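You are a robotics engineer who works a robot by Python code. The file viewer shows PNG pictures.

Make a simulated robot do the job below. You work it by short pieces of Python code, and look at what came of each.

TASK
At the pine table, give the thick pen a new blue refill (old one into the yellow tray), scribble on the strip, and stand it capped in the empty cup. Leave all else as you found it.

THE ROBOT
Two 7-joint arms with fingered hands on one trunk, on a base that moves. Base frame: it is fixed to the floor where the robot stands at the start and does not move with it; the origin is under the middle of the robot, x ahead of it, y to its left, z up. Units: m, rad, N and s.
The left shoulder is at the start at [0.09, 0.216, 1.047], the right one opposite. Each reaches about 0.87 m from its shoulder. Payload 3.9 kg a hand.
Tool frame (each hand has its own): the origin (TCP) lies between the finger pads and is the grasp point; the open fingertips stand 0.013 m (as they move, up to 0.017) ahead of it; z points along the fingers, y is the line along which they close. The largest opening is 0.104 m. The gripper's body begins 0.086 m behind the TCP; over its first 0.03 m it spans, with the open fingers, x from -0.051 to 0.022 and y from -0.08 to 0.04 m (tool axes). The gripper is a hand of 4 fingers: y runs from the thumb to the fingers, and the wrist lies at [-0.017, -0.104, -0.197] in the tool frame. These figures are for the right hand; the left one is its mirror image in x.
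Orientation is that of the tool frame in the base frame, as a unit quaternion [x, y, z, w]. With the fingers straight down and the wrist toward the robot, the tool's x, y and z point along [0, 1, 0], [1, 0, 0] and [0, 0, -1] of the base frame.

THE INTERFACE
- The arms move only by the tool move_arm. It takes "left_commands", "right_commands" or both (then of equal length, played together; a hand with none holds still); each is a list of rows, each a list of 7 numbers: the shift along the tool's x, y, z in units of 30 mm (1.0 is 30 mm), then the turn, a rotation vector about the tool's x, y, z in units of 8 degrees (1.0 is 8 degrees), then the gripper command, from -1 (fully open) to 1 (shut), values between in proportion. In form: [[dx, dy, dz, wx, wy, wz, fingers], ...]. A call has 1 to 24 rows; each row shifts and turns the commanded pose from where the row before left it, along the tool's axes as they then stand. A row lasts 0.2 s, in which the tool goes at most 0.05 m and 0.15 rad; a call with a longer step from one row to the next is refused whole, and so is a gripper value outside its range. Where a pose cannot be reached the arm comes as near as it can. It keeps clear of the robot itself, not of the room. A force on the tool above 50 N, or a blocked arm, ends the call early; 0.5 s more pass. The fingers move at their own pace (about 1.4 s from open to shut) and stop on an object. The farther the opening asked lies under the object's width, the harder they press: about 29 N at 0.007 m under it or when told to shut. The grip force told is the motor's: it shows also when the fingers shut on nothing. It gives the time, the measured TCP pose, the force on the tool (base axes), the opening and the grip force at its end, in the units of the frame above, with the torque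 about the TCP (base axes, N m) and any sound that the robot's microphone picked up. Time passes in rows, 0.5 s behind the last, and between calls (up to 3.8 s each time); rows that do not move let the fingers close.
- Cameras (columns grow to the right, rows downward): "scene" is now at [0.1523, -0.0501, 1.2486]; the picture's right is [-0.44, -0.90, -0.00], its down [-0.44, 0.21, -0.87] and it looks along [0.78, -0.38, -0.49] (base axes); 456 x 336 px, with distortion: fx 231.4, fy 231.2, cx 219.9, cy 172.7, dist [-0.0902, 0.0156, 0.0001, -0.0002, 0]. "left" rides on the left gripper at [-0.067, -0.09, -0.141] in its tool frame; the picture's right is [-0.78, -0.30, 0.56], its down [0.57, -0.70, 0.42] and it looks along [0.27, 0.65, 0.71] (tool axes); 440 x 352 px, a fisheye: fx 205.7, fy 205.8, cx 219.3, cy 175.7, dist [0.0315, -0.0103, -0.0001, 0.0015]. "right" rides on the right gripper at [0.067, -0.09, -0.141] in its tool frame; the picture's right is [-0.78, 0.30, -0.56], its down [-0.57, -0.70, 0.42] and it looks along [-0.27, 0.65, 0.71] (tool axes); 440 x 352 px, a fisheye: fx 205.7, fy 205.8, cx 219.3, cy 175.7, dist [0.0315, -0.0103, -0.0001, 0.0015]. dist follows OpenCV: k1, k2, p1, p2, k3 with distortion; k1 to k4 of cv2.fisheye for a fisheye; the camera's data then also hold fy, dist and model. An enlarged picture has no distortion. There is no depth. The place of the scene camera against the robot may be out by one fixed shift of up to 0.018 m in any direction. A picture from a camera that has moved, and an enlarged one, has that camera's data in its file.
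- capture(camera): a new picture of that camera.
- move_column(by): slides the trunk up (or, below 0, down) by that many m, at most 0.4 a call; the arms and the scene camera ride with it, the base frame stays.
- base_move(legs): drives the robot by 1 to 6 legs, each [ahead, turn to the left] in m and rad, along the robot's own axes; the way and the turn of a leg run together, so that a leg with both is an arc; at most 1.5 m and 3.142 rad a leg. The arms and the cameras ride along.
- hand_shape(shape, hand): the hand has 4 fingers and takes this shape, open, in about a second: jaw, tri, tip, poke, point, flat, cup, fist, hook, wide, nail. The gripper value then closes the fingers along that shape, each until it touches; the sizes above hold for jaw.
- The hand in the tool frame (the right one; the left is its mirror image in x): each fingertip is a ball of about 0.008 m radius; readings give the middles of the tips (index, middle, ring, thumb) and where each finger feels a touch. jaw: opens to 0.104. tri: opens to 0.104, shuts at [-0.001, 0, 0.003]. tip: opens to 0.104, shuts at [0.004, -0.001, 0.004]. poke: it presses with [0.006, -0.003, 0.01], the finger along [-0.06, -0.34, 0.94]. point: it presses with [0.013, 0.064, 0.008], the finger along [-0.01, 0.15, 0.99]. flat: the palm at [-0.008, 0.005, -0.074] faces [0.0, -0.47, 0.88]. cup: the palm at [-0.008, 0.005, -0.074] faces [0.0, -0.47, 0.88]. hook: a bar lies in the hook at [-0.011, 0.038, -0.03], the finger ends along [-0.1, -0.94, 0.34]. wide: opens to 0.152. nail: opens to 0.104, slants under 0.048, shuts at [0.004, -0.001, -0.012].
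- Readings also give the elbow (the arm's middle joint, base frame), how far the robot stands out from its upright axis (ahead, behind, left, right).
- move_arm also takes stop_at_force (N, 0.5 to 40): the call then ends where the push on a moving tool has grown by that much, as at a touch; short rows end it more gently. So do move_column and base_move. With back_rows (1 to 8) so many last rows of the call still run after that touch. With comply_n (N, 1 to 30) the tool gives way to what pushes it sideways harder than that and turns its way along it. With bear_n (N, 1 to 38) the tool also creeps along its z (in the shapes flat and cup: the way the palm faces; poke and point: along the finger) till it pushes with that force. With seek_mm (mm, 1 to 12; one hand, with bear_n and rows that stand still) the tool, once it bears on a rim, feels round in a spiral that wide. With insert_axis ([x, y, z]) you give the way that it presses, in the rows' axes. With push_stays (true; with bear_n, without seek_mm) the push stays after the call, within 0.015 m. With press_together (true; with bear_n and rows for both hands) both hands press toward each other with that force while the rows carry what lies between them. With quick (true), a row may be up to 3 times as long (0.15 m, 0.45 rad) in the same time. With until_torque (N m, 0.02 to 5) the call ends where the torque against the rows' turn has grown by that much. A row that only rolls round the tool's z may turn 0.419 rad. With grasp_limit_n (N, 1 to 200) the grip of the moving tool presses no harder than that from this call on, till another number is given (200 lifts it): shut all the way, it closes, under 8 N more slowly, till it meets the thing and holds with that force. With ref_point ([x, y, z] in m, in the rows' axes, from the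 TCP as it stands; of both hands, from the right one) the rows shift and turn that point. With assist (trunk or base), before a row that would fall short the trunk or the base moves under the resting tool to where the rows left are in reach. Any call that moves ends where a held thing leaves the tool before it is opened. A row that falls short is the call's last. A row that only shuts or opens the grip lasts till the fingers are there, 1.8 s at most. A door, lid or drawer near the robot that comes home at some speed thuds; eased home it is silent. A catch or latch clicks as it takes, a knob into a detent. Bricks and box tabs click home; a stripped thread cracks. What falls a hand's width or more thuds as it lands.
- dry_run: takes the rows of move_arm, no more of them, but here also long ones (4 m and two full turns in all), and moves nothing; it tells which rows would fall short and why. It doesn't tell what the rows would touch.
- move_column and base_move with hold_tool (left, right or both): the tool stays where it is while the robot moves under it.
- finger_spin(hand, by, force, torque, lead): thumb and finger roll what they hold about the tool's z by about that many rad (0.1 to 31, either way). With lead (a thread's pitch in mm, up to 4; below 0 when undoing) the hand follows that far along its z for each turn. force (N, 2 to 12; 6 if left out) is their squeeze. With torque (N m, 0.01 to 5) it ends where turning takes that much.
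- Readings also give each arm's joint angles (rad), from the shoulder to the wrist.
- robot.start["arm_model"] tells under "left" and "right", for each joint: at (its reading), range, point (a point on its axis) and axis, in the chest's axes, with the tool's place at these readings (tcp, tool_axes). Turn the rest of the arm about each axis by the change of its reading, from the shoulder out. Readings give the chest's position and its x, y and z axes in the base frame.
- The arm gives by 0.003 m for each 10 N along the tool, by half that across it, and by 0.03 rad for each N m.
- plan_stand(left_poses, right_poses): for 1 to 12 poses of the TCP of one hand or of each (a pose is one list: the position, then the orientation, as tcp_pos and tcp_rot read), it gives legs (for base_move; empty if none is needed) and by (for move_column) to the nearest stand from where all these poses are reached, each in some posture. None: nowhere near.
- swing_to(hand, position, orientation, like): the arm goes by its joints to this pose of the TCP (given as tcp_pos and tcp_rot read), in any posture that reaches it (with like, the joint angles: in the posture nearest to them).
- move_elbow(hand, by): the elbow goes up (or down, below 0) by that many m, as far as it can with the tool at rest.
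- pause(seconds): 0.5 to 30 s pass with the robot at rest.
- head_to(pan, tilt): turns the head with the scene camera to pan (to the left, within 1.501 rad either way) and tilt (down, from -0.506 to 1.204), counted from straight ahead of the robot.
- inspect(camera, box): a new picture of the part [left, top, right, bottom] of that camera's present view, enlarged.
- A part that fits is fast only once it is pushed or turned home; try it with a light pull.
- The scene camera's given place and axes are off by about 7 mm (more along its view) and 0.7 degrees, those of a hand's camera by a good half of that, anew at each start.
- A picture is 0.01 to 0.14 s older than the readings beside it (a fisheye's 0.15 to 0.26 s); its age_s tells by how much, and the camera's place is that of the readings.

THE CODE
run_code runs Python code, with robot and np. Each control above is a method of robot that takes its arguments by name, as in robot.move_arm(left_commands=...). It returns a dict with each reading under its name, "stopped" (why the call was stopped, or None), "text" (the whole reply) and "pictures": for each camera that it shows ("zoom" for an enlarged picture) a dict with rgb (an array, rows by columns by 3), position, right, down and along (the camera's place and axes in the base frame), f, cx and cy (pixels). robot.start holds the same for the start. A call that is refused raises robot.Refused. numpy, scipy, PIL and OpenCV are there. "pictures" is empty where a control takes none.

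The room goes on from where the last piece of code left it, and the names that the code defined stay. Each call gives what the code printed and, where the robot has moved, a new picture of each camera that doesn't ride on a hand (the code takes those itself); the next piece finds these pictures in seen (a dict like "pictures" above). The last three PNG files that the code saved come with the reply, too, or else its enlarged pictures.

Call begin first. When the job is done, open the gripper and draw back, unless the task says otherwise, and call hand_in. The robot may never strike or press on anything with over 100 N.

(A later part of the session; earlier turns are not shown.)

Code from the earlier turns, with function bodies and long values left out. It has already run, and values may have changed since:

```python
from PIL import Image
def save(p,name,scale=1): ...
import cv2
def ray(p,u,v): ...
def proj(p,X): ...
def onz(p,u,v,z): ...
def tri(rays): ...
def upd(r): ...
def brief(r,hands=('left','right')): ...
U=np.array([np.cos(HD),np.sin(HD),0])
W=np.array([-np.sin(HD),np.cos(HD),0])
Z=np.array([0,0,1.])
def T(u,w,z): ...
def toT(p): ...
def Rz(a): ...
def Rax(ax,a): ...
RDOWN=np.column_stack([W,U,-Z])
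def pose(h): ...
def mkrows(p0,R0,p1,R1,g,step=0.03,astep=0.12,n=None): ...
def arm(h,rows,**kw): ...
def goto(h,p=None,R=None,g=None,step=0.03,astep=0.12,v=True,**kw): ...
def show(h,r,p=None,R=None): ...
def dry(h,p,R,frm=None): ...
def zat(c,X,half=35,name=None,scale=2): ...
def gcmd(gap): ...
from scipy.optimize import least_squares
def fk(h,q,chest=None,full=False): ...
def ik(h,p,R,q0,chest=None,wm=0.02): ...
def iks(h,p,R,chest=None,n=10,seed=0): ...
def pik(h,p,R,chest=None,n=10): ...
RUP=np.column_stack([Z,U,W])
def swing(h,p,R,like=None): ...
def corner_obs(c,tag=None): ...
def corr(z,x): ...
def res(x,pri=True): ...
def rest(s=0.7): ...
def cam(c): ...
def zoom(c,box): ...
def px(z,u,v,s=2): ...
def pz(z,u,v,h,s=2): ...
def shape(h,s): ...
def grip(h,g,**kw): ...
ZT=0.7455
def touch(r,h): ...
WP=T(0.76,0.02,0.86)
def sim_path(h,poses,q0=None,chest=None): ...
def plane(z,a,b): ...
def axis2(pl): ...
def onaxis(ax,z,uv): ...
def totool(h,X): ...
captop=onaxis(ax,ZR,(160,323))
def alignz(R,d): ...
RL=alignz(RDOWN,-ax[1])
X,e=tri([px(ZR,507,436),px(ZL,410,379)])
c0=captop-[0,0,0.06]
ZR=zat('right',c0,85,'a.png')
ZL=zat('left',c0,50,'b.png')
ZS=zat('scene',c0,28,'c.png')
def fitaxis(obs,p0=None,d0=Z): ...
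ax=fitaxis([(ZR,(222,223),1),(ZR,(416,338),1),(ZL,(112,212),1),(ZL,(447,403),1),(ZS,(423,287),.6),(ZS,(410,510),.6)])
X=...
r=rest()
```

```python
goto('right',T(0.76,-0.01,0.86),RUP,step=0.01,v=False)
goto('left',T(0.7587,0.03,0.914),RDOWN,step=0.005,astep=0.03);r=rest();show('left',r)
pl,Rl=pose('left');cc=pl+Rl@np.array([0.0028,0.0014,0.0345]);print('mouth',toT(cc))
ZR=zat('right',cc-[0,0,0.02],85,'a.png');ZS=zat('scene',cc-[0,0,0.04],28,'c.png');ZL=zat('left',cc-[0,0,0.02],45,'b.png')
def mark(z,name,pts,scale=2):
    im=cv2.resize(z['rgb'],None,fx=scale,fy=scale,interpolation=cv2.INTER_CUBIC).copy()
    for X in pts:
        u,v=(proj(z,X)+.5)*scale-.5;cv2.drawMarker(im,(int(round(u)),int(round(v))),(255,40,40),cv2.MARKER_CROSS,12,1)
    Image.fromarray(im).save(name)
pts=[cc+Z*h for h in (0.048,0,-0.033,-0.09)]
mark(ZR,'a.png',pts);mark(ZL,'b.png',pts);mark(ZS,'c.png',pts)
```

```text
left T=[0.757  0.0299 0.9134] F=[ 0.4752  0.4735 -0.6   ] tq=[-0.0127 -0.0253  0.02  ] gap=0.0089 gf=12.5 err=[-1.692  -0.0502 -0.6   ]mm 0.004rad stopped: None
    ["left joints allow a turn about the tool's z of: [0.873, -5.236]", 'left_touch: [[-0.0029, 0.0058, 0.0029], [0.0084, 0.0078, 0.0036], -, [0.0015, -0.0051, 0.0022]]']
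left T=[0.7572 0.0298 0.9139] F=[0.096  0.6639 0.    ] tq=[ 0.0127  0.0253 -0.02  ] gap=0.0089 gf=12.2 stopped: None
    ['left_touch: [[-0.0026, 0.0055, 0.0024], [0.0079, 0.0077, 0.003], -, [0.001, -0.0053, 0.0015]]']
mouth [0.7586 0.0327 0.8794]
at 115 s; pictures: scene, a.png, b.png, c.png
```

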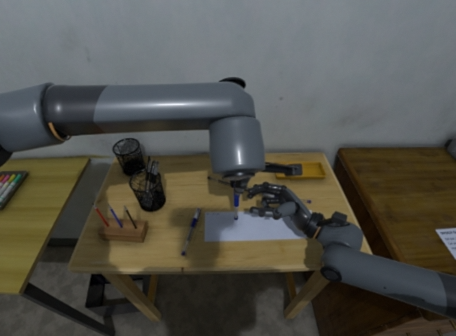

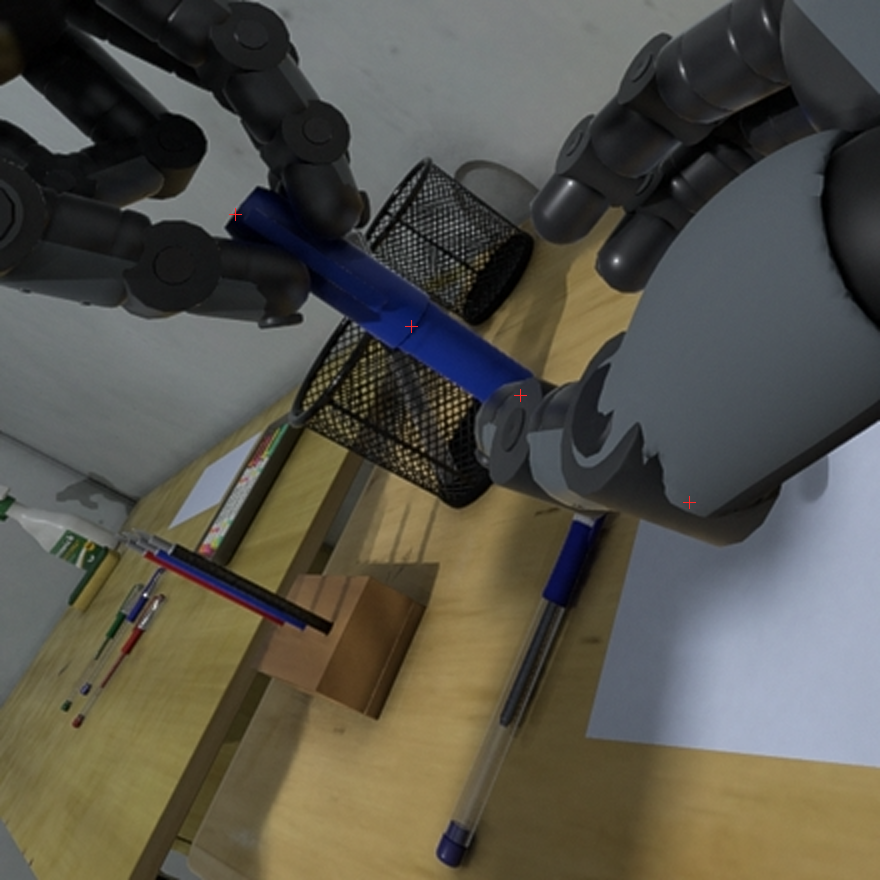

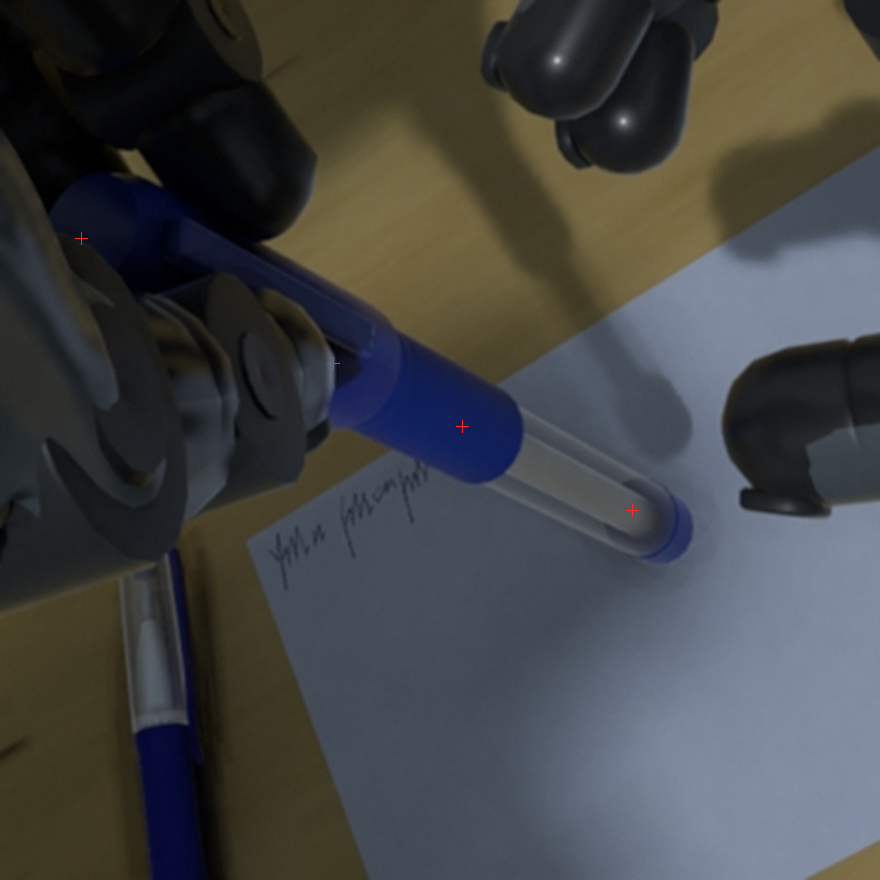

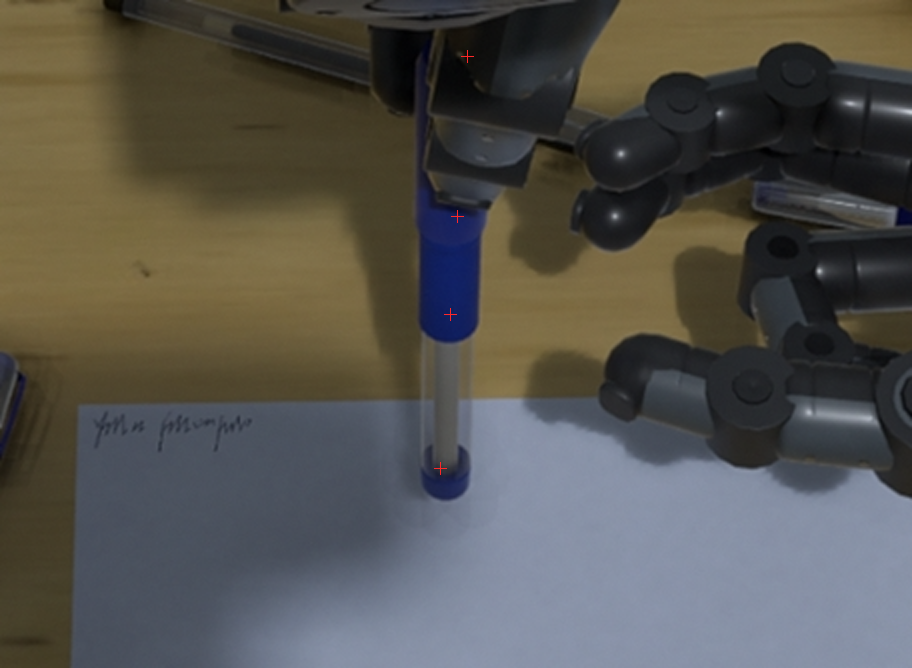

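```python
def fine(h,p,R,n=2,step=0.005,tol=0.0005):
    r=goto(h,p,R,step=step,v=False);r=rest(0.5)
    for i in range(n):
        if np.linalg.norm(pose(h)[0]-p)<tol: break
        goto(h,p,R,step=step,v=False);r=rest(0.5)
    show(h,r,p,R);return r
PR=T(0.7586,0.0305,0.859)
fine('right',PR,RUP)
r=arm('right',[[0,0,0,0,0,0,1.0]],grasp_limit_n=8);r=rest();show('right',r);show('left',r);print(r['right_fingertips'])
r=arm('right',[[0,0,0,0,0,0,1.0]],grasp_limit_n=20);r=rest(1.5);show('right',r);show('left',r);print(r['right_fingertips'])
ZR=zat('right',cc-[0,0,0.0],60,'a.png');ZS=zat('scene',cc-[0,0,0.04],28,'c.png');ZL=zat('left',cc-[0,0,0.02],45,'b.png')
```

```text
right T=[0.7583 0.0302 0.859 ] F=[-1.3289 -0.4404  0.    ] tq=[-0.0349 -0.0537  0.02  ] gap=0.032 gf=0.1 err=[-0.2951 -0.3311  0.    ]mm 0.003rad stopped: None
right T=[0.7586 0.03   0.859 ] F=[-0.601  -0.0938  0.2   ] tq=[0.0063 0.0126 0.04  ] gap=0.0056 gf=8.5 stopped: None
    ['right_touch: [[0.0081, 0.0045, 0.0039], [-0.0113, 0.0034, 0.0046], -, [-0.0016, -0.0094, 0.0029]]']
left T=[0.7568 0.0298 0.9138] F=[-0.7892  0.792   0.1   ] tq=[-0.0158  0.0158  0.01  ] gap=0.0076 gf=8.4 stopped: None
    ['left_touch: [[-0.0031, 0.0057, 0.0034], [0.007, 0.0068, 0.0035], -, [0.0005, -0.0049, 0.0035]]']
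[[0.0075, 0.0096, 0.0039], [-0.0119, 0.0093, 0.0038], [-0.0305, -0.0073, -0.0601], [0.0003, -0.0149, 0.0035]]
right T=[0.7585 0.0301 0.8591] F=[1.4239 0.4718 0.7   ] tq=[-0.0031  0.0095 -0.04  ] gap=0.0048 gf=19.7 stopped: None
    ['right_touch: [[0.0079, 0.0046, 0.0038], [-0.0106, 0.0037, 0.0031], -, [-0.0006, -0.009, 0.0035]]']
left T=[0.7568 0.0298 0.9138] F=[-1.9597  0.5094 -0.8   ] tq=[ 0.0159  0.0474 -0.02  ] gap=0.0077 gf=8.1 stopped: None
    ['left_touch: [[-0.0036, 0.0052, 0.0033], [0.0068, 0.0066, 0.0032], -, [-0.0002, -0.0047, 0.0036]]']
[[0.0075, 0.0096, 0.0039], [-0.0116, 0.0079, 0.0041], [-0.0303, -0.0049, -0.0639], [-0.0001, -0.0137, 0.0029]]
at 122 s; pictures: scene, a.png, c.png, b.png
```

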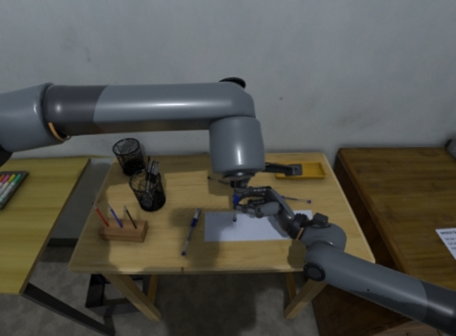

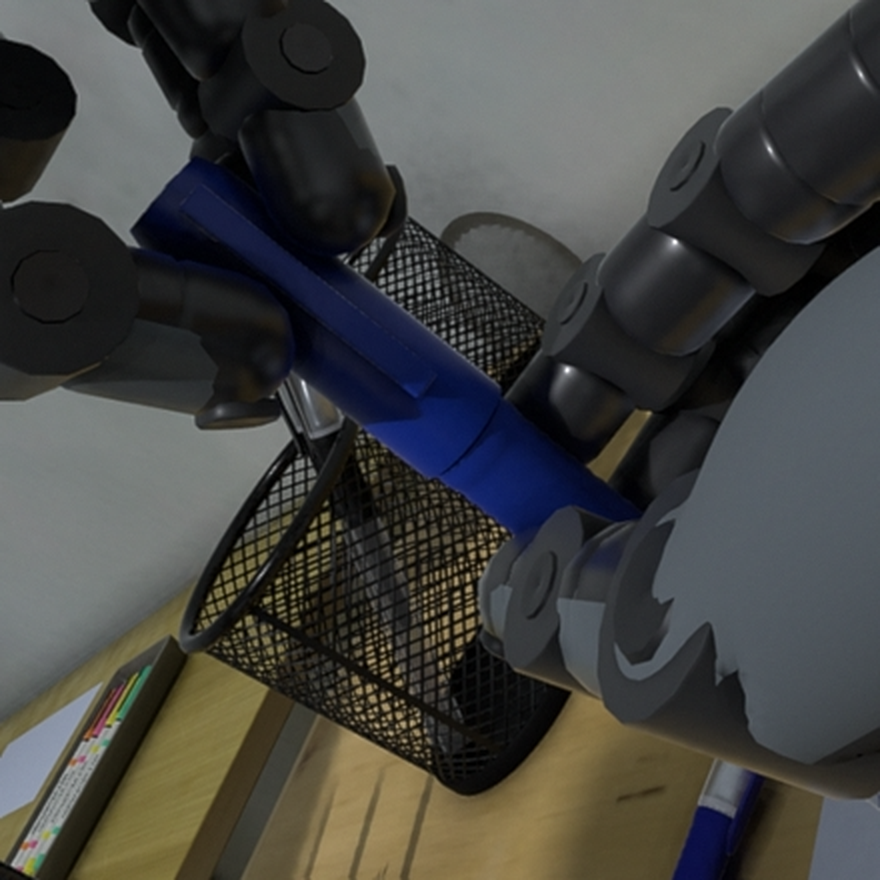

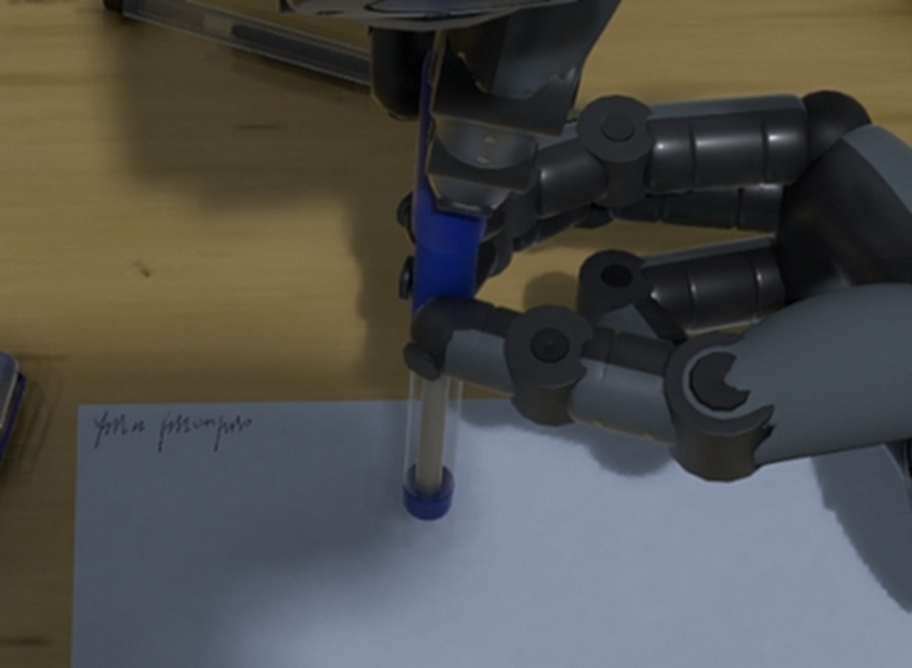

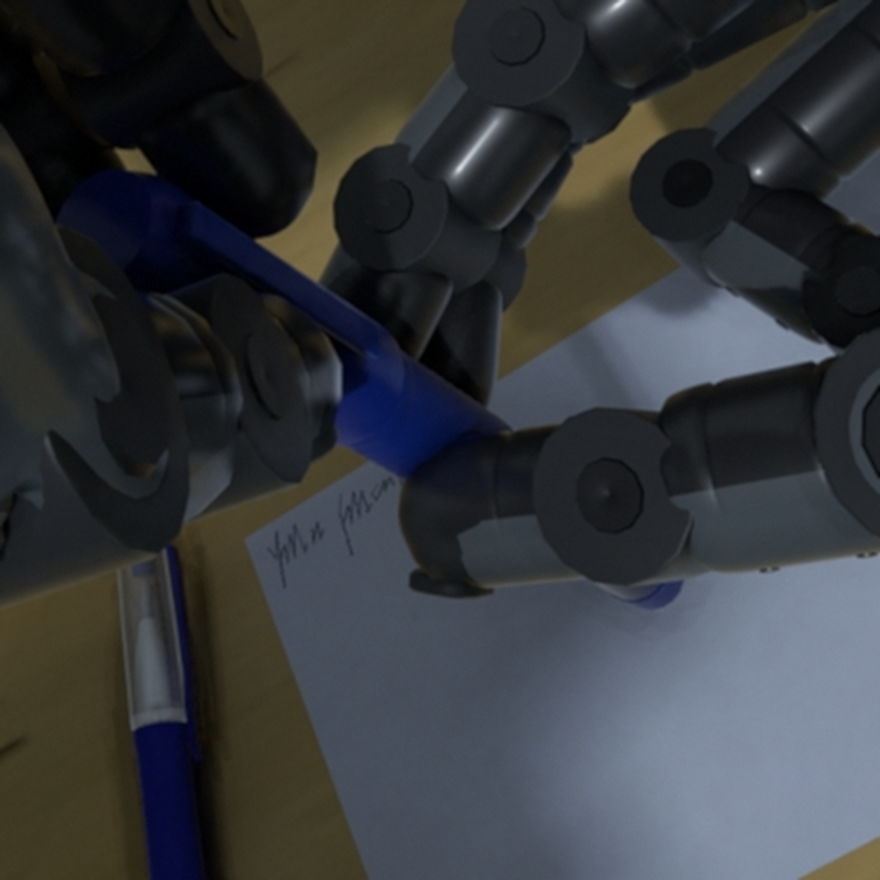

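```python
r=arm('left',[[0,0,0,0,0,0,1.0]],grasp_limit_n=18);r=rest();show('left',r);print(r['left_fingertips'])
PCAP0=pose('left');dpen=T(0.035,-0.025,1);dpen/=np.linalg.norm(dpen)
for i in range(4):
    r=goto('left',PCAP0[0]+dpen*0.002*(i+1),PCAP0[1],step=0.001);show('right',r)
    if r['stopped']: break
rest()
ZR=zat('right',cc+[0,0,0.005],50,'a.png');
```

```text
left T=[0.7569 0.0298 0.9138] F=[-1.074   0.6976 -0.5   ] tq=[0.0317 0.0316 0.02  ] gap=0.0072 gf=12.7 stopped: None
    ['left_touch: [[-0.0044, 0.0062, 0.0023], [0.0067, 0.0062, 0.0032], -, [-0.0001, -0.0053, 0.0041]]']
[[-0.0078, 0.0098, 0.0031], [0.0109, 0.0103, 0.0034], [0.0301, -0.0048, -0.0646], [0.0005, -0.0105, 0.0016]]
left T=[0.7583 0.0313 0.915 ] F=[-1.138  0.255 -2.2  ] tq=[-0.0126  0.038   0.01  ] gap=0.0074 gf=17.9 err=[ 1.3241  1.5654 -0.7982]mm 0.000rad stopped: None
    ["left joints allow a turn about the tool's z of: [0.873, -5.236]", 'left_touch: [[-0.004, 0.0064, 0.0034], [0.0066, 0.0065, 0.0027], -, [0.0, -0.0048, 0.003]]']
right T=[0.7583 0.0302 0.8606] F=[ 1.6744 -0.92    2.4   ] tq=[0.0033 0.0538 0.01  ] gap=0.0047 gf=19.9 stopped: None
    ["left joints allow a turn about the tool's z of: [0.873, -5.236]", 'right_touch: [[0.0084, 0.0042, 0.0048], [-0.0109, 0.0031, 0.0041], -, [0.0008, -0.0085, 0.0028]]']
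left T=[0.7568 0.0295 0.9177] F=[ 0.6027  1.0425 -4.3   ] tq=[ 0.0443 -0.0064  0.04  ] gap=0.0071 gf=17.4 err=[-0.2353 -0.2478 -0.0963]mm 0.000rad stopped: None
    ["left joints allow a turn about the tool's z of: [0.873, -5.236]", 'left_touch: [[-0.0033, 0.0055, 0.0026], [0.007, 0.0073, 0.005], -, [0.0001, -0.0039, 0.0039]]']
right T=[0.7576 0.0296 0.8625] F=[-1.2666 -0.9465  4.9   ] tq=[ 0.0221 -0.0348 -0.01  ] gap=0.0047 gf=20.0 stopped: None
    ["left joints allow a turn about the tool's z of: [0.873, -5.236]", 'right_touch: [[0.0073, 0.0037, 0.0035], [-0.0114, 0.0034, 0.0041], -, [0.0002, -0.0087, 0.0029]]']
left T=[0.7579 0.0295 0.9211] F=[ 0.1264 -0.0635 -0.6   ] tq=[ 0.038   0.0442 -0.02  ] gap=0.0063 gf=12.2 err=[ 0.7383 -0.168   1.3055]mm 0.004rad stopped: None
    ["left joints allow a turn about the tool's z of: [0.873, -5.236]", 'heard: pop', 'left_touch: [[-0.0041, 0.0059, 0.0026], [0.0074, 0.0079, 0.0042], -, [-0.0002, -0.0054, 0.0038]]']
right T=[0.7582 0.03   0.859 ] F=[ 0.5701  0.505  -0.1   ] tq=[ 0.0126 -0.0063 -0.03  ] gap=0.0045 gf=20.0 stopped: None
    ["left joints allow a turn about the tool's z of: [0.873, -5.236]", 'heard: pop', 'right_touch: [[0.0076, 0.0043, 0.0037], [-0.0106, 0.0035, 0.0037], -, [0.0002, -0.0088, 0.0031]]']
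left T=[0.7563 0.0302 0.922 ] F=[-0.1573  0.4746  0.1   ] tq=[-0.0095 -0.0348  0.    ] gap=0.0063 gf=12.9 err=[-0.9431  0.6121  0.2074]mm 0.002rad stopped: None
    ["left joints allow a turn about the tool's z of: [0.873, -5.236]", 'left_touch: [[-0.0034, 0.006, 0.0022], [0.0073, 0.0073, 0.0039], -, [-0.0008, -0.0055, 0.0031]]']
right T=[0.7581 0.0301 0.8595] F=[-0.569   0.1275  0.2   ] tq=[ 0.0253 -0.0127  0.03  ] gap=0.0045 gf=20.0 stopped: None
    ["left joints allow a turn about the tool's z of: [0.873, -5.236]", 'right_touch: [[0.0078, 0.0048, 0.0046], [-0.0116, 0.0035, 0.0034], -, [0.0005, -0.009, 0.0028]]']
at 128 s; pictures: scene, a.png
```

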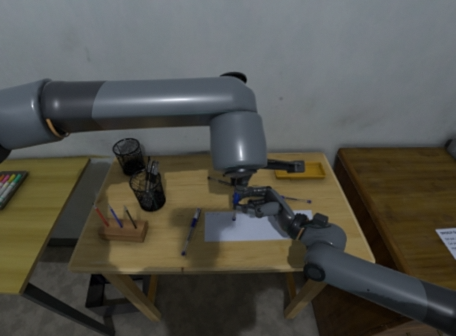

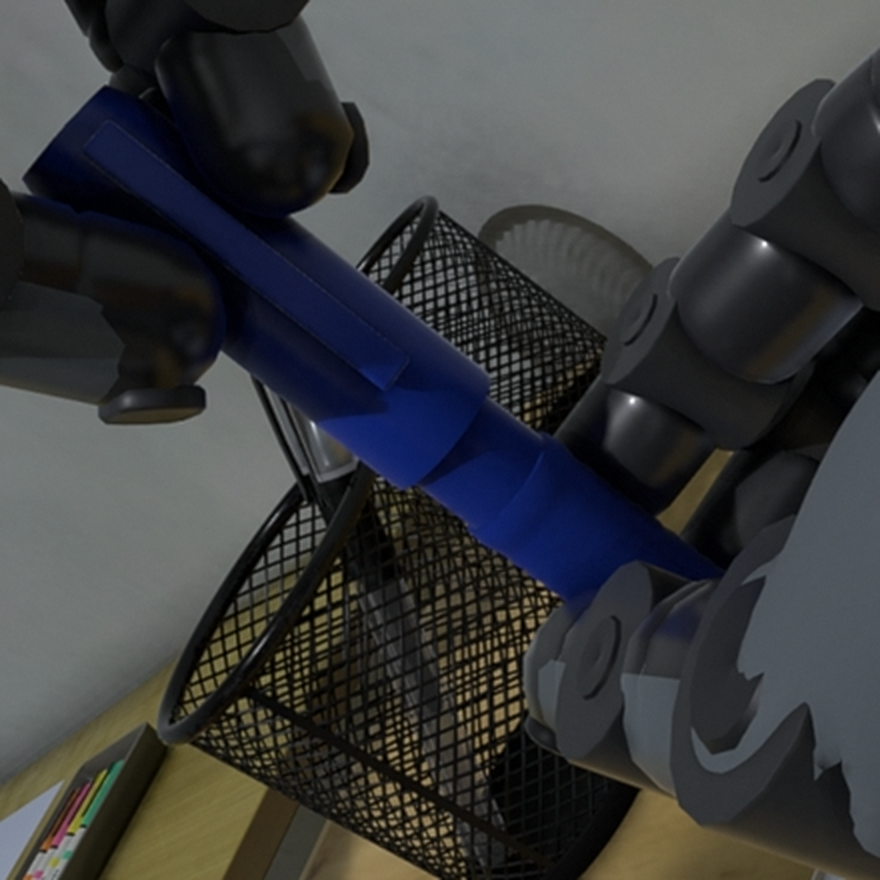

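```python
r=goto('left',PCAP0[0]+dpen*0.055,PCAP0[1],step=0.005);show('right',r)
rest()
ZR=zat('right',cc+[0,0,0.02],45,'a.png');ZL=zat('left',cc+[0,0,0.02],35,'b.png');ZS=zat('scene',cc+[0,0,0.0],25,'c.png')
```

```text
left T=[0.7586 0.0277 0.9694] F=[-0.064  -0.4426  0.1   ] tq=[ 0.0127  0.0253 -0.02  ] gap=0.0061 gf=12.8 err=[-0.2825 -0.7162  0.6508]mm 0.002rad stopped: None
    ["left joints allow a turn about the tool's z of: [0.873, -5.585]", 'left_touch: [[-0.0042, 0.0067, 0.0024], [0.0076, 0.0073, 0.0034], -, [0.0, -0.0043, 0.0036]]']
right T=[0.7582 0.03   0.8593] F=[ 0.6954 -0.191   0.3   ] tq=[0.0095 0.0031 0.    ] gap=0.0041 gf=20.0 stopped: None
    ["left joints allow a turn about the tool's z of: [0.873, -5.585]", 'right_touch: [[0.0083, 0.0039, 0.0041], [-0.0113, 0.0026, 0.0044], -, [0.0001, -0.0094, 0.0034]]']
at 131 s; pictures: scene, a.png, b.png, c.png
```

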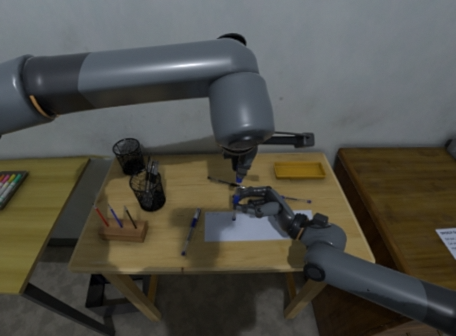

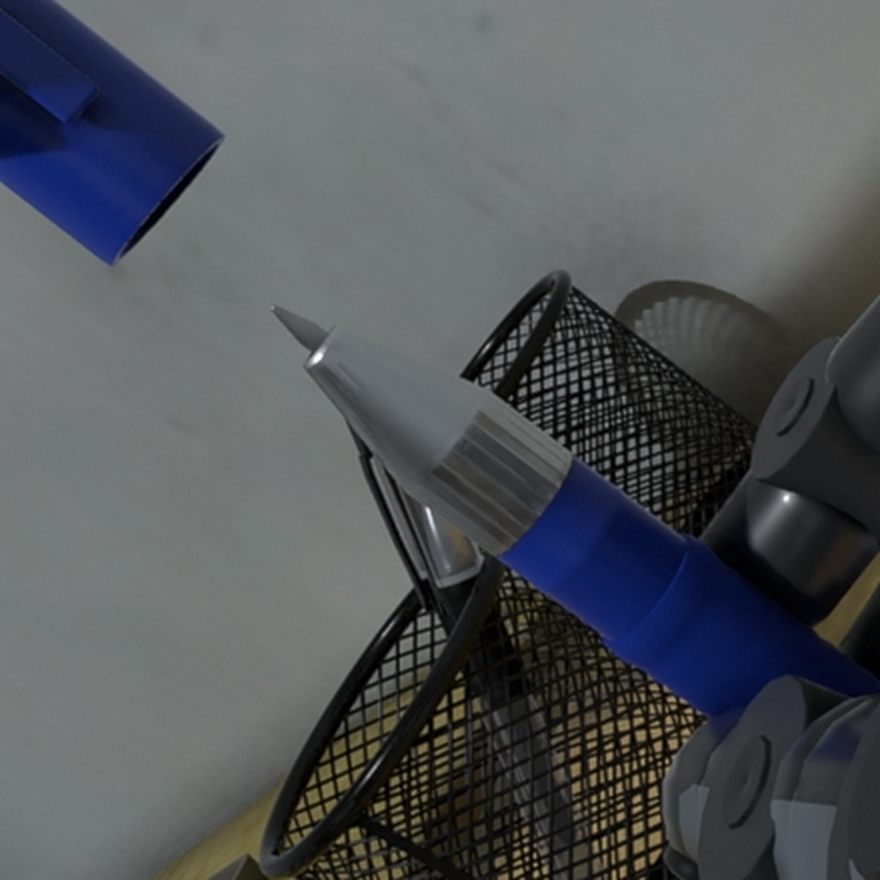

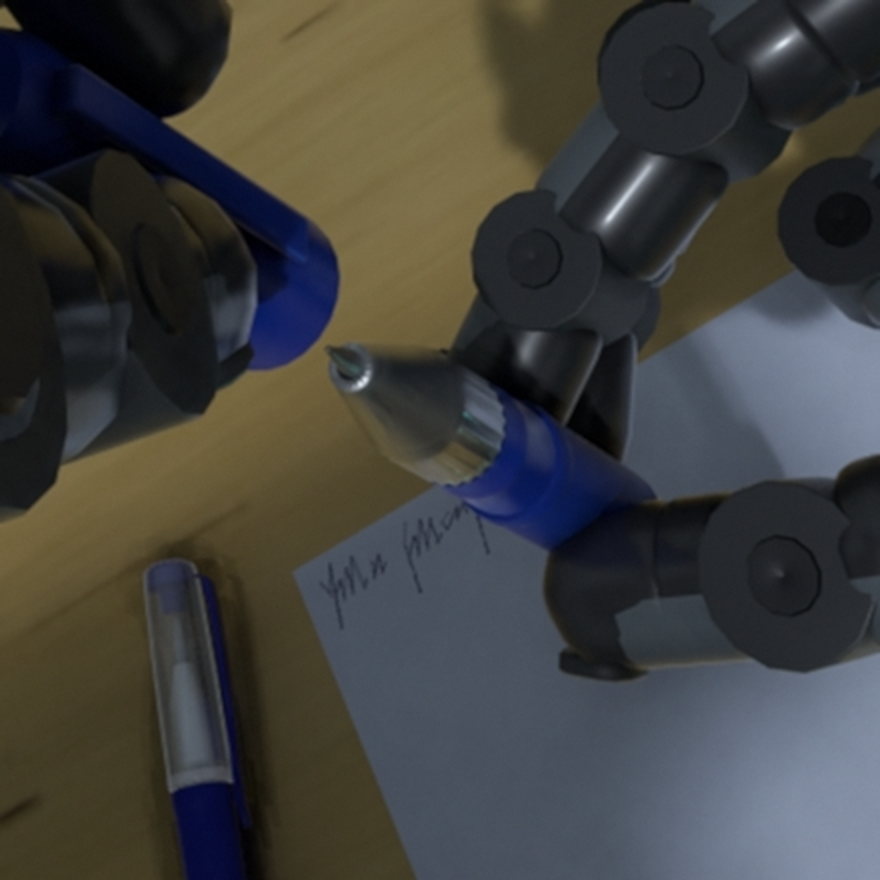

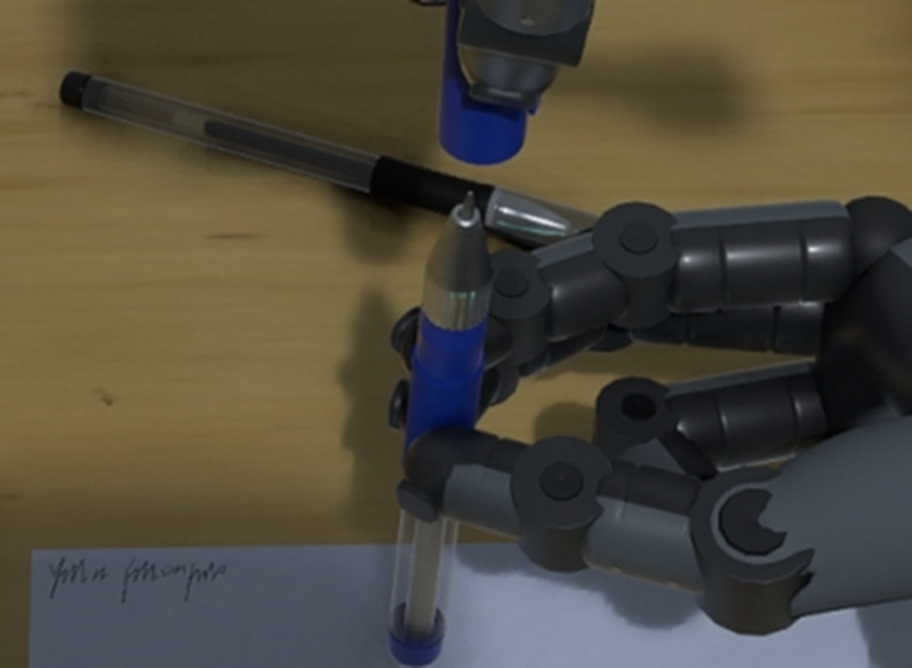

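```python
WP=T(0.76,-0.07,0.86)
goto('right',WP,RUP,step=0.015)
CAPP=T(0.865,0.15,ZT)
goto('left',T(0.80,0.12,0.93),RDOWN,step=0.02)
goto('left',CAPP+Z*0.06,RDOWN,step=0.015);r=rest();show('left',r);show('right',r)
pl,Rl=pose('left');pts=[pl+Rl@np.array([0.0015,0.0012,h]) for h in(-0.0135,0.0345)]+[CAPP]
ZR=zat('right',pts[1],30);ZL=zat('left',pts[1],40);ZS=zat('scene',pts[1],28)
mark(ZR,'a.png',pts);mark(ZL,'b.png',pts);mark(ZS,'c.png',pts)
```

```text
right T=[ 0.7608 -0.0705  0.8601] F=[0.4112 0.0309 0.5   ] tq=[ 0.0126 -0.038   0.02  ] gap=0.0041 gf=20.3 err=[ 0.7851 -0.4593  0.1   ]mm 0.002rad stopped: None
    ["right joints allow a turn about the tool's z of: [0.873, -2.269]", 'right_touch: [[0.0073, 0.0036, 0.0039], [-0.0108, 0.003, 0.0039], -, [0.0001, -0.0089, 0.0028]]']
left T=[0.8006 0.12   0.9291] F=[-0.5061 -0.0624  0.4   ] tq=[-0.0253  0.0127  0.    ] gap=0.0069 gf=12.5 err=[ 0.5838  0.0302 -0.9   ]mm 0.008rad stopped: None
    ["left joints allow a turn about the tool's z of: [0.698, -5.411]", 'left_touch: [[-0.0043, 0.0065, 0.0033], [0.007, 0.0071, 0.0025], -, [0.0002, -0.0053, 0.0034]]']
left T=[0.8655 0.15   0.8047] F=[ 0.4409 -1.0127 -0.6   ] tq=[ 0.0031 -0.0095 -0.02  ] gap=0.0073 gf=12.4 err=[ 0.463  -0.0417 -0.8   ]mm 0.008rad stopped: None
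    ["left joints allow a turn about the tool's z of: [0.524, -2.269]", 'left_touch: [[-0.0042, 0.0058, 0.0032], [0.0069, 0.0074, 0.0027], -, [0.0003, -0.0033, 0.0036]]']
left T=[0.8657 0.1499 0.805 ] F=[ 0.2528 -0.1269  0.2   ] tq=[ 0.0158 -0.0158 -0.02  ] gap=0.0075 gf=13.7 stopped: None
    ['left_touch: [[-0.0038, 0.0055, 0.0022], [0.007, 0.0069, 0.0033], -, [-0.0002, -0.0052, 0.0026]]']
right T=[ 0.7607 -0.0704  0.8597] F=[-0.2533 -0.1893 -0.4   ] tq=[-0.0189  0.0253  0.02  ] gap=0.0041 gf=19.8 stopped: None
    ['right_touch: [[0.0085, 0.0048, 0.0046], [-0.0107, 0.0031, 0.0042], -, [0.0, -0.0091, 0.0029]]']
at 138 s; pictures: scene, a.png, b.png, c.png
```

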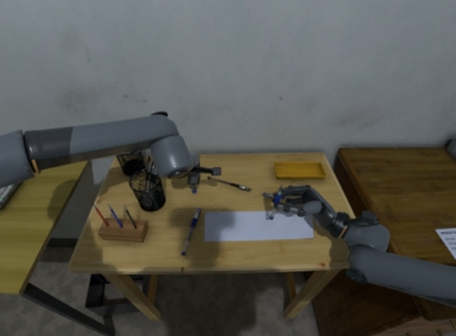

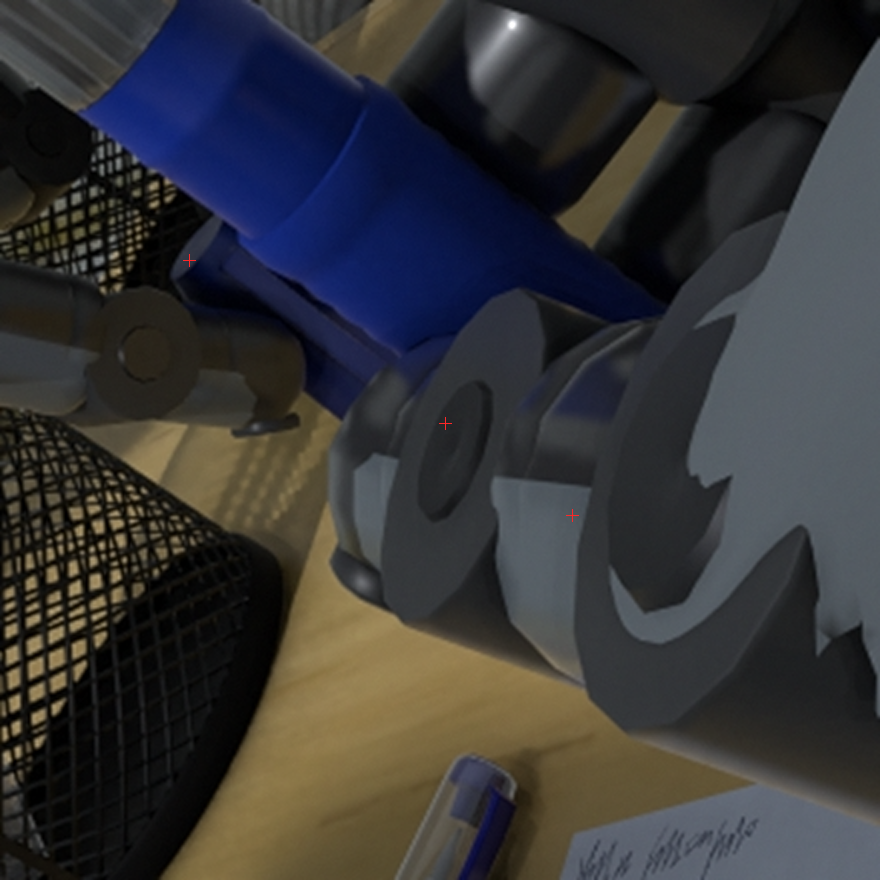

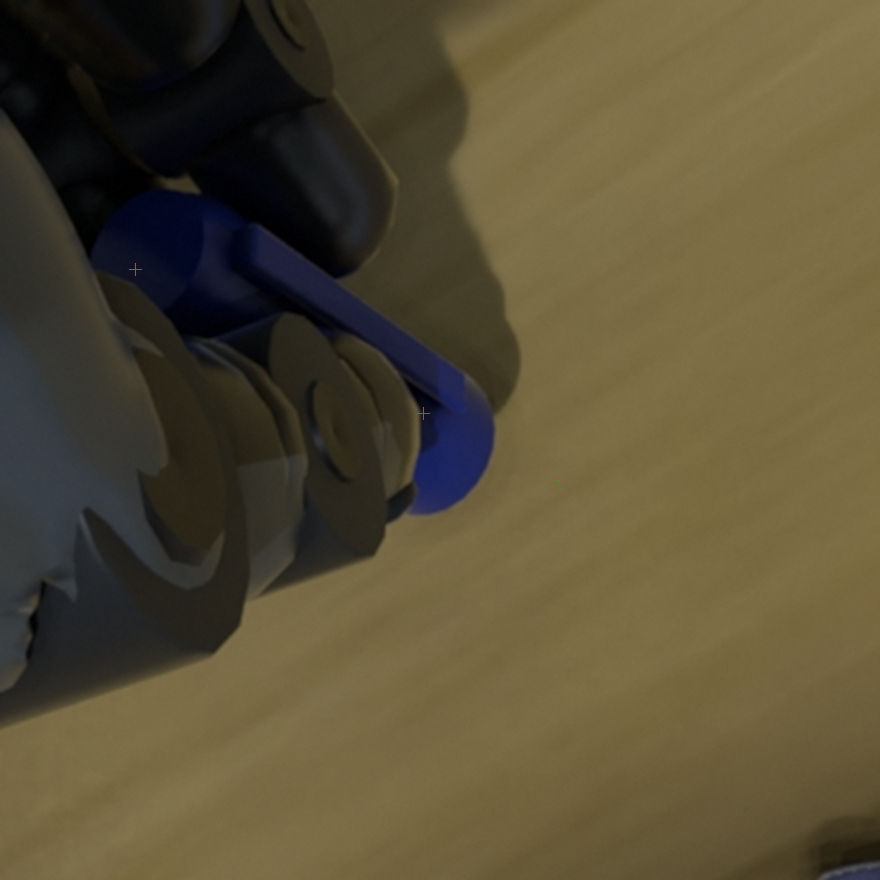

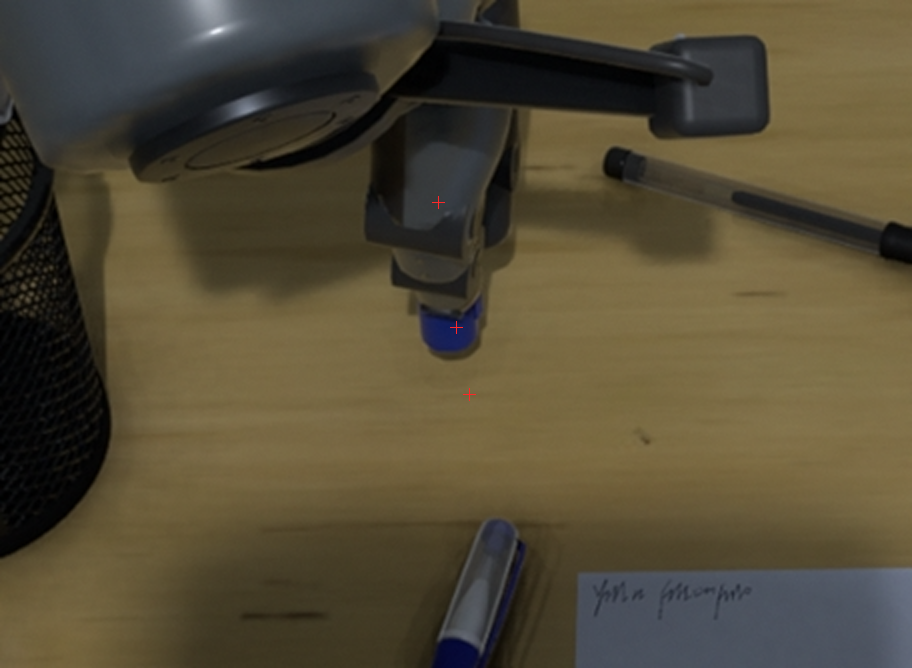

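```python
dcap=T(0.052,-0.042,1);dcap/=np.linalg.norm(dcap)
a=np.cross(dcap,Z);RCAP=Rax(a,np.arcsin(np.linalg.norm(a)))@RDOWN
goto('left',CAPP+Z*0.041,RCAP,step=0.005,astep=0.02)
r=goto('left',CAPP+Z*0.028,RCAP,step=0.0007,stop_at_force=1.5);r=rest();show('left',r);print(r['left_mean force'])
ZL=zat('left',CAPP+Z*0.02,40,'b.png');ZS=zat('scene',CAPP+Z*0.02,28,'c.png')
```

```text
left T=[0.8638 0.15   0.7883] F=[ 0.1898  0.0629 -0.4   ] tq=[ 0.0157 -0.0475  0.    ] gap=0.0069 gf=17.7 err=[-1.2445  0.0245  1.8   ]mm 0.007rad stopped: None
    ["left joints allow a turn about the tool's z of: [0.524, -2.618]", 'left_touch: [[-0.0034, 0.0055, 0.0031], [0.0059, 0.0065, 0.0037], -, [-0.0002, -0.0043, 0.003]]']
left T=[0.865  0.1489 0.7803] F=[-0.569   0.1275  1.1   ] tq=[-0.0316  0.0001  0.02  ] gap=0.0064 gf=18.6 err=[-0.0133 -1.1477  6.8   ]mm 0.009rad stopped: stopped in row 14 (left hand): the force on the tool changed by as much as was asked; the commanded pose now lies on the row's line, as far along as the tool got
    ["left joints allow a turn about the tool's z of: [0.524, -2.443]", "stopped in row 14 (left hand): the force on the tool changed by as much as was asked; the commanded pose now lies on the row's line, as far along as the tool got", 'left_touch: [[-0.0046, 0.0063, 0.0031], [0.0068, 0.0061, 0.0039], -, [0.0002, -0.0042, 0.003]]']
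left T=[0.865  0.1489 0.7803] F=[-0.3802 -0.4421 -0.1   ] tq=[ 0.    0.   -0.01] gap=0.0064 gf=17.7 stopped: None
    ['left_touch: [[-0.0037, 0.006, 0.0029], [0.0079, 0.0067, 0.0041], -, [0.0, -0.0037, 0.0029]]']
[-0.46, -0.01, 0.92]
at 143 s; pictures: scene, b.png, c.png
```

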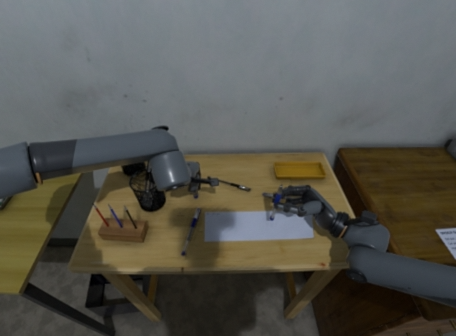

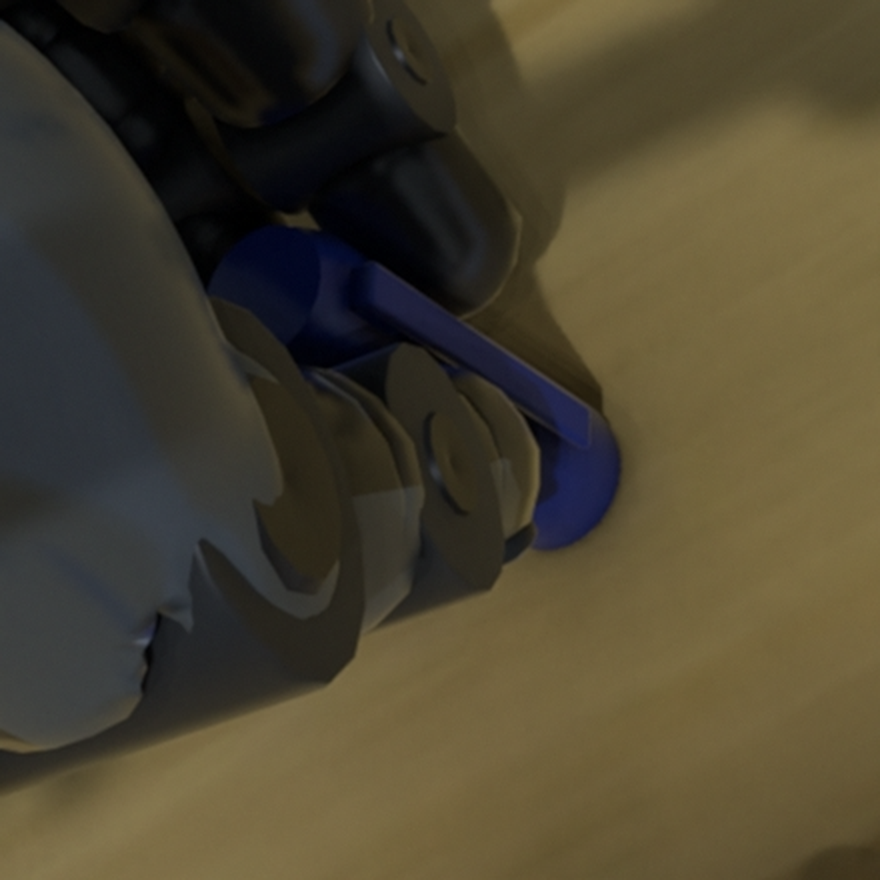

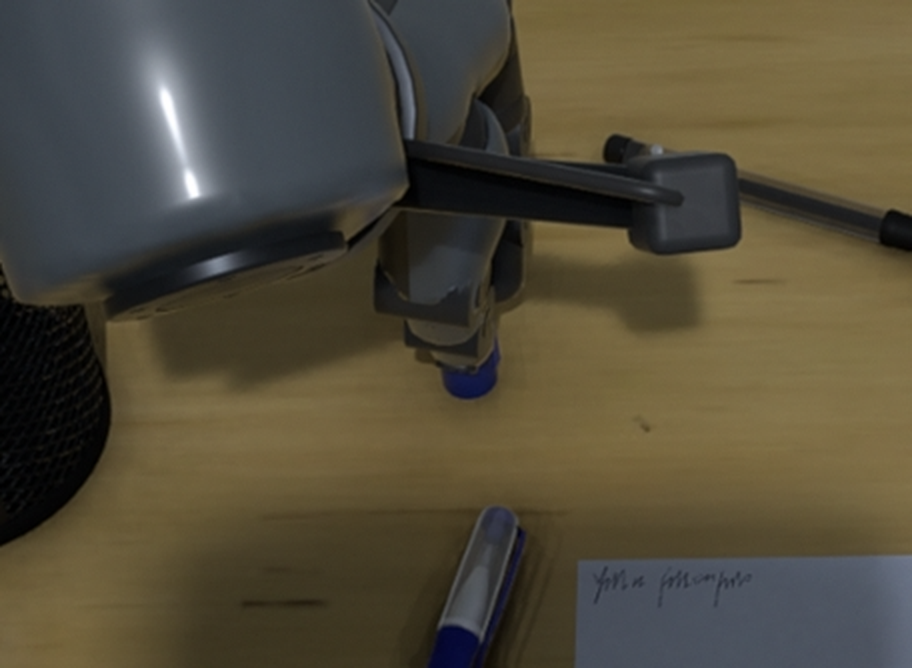

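```python
r=arm('left',[[0,0,0,0,0,0,1.0]]*4,grasp_limit_n=3);show('left',r)
r=arm('left',[[0,0,0,0,0,0,gcmd(g)] for g in np.linspace(0.004,0.028,12)]);show('left',r)
PCAPSET=pose('left')
rest();ZL=zat('left',CAPP+Z*0.02,40,'a.png')
goto('left',PCAPSET[0]+Z*0.07,RDOWN,step=0.008);rest()
ZL=zat('left',CAPP+Z*0.02,35,'b.png');ZS=zat('scene',CAPP+Z*0.02,28,'c.png')
```

```text
left T=[0.865  0.1487 0.7803] F=[ 0.2213 -0.032   2.1   ] tq=[ 0.0126 -0.0063  0.04  ] gap=0.0081 gf=3.1 stopped: None
    ["left joints allow a turn about the tool's z of: [0.524, -2.443]", 'left_touch: [[-0.0034, 0.006, 0.0018], [0.0072, 0.0069, 0.0034], -, [0.0004, -0.0051, 0.003]]']
left T=[0.8651 0.1488 0.7801] F=[-0.128  -0.8852  0.4   ] tq=[-0.0316  0.0001  0.05  ] gap=0.0281 gf=0.1 stopped: None
    ["left joints allow a turn about the tool's z of: [0.524, -2.443]"]
left T=[0.8653 0.1488 0.8503] F=[-0.3168 -0.3157 -0.9   ] tq=[0.0001 0.0316 0.    ] gap=0.0282 gf=0.0 err=[ 0.2213 -0.032   0.2   ]mm 0.006rad stopped: None
    ["left joints allow a turn about the tool's z of: [0.524, -2.443]"]
at 151 s; pictures: scene, a.png, b.png, c.png
```

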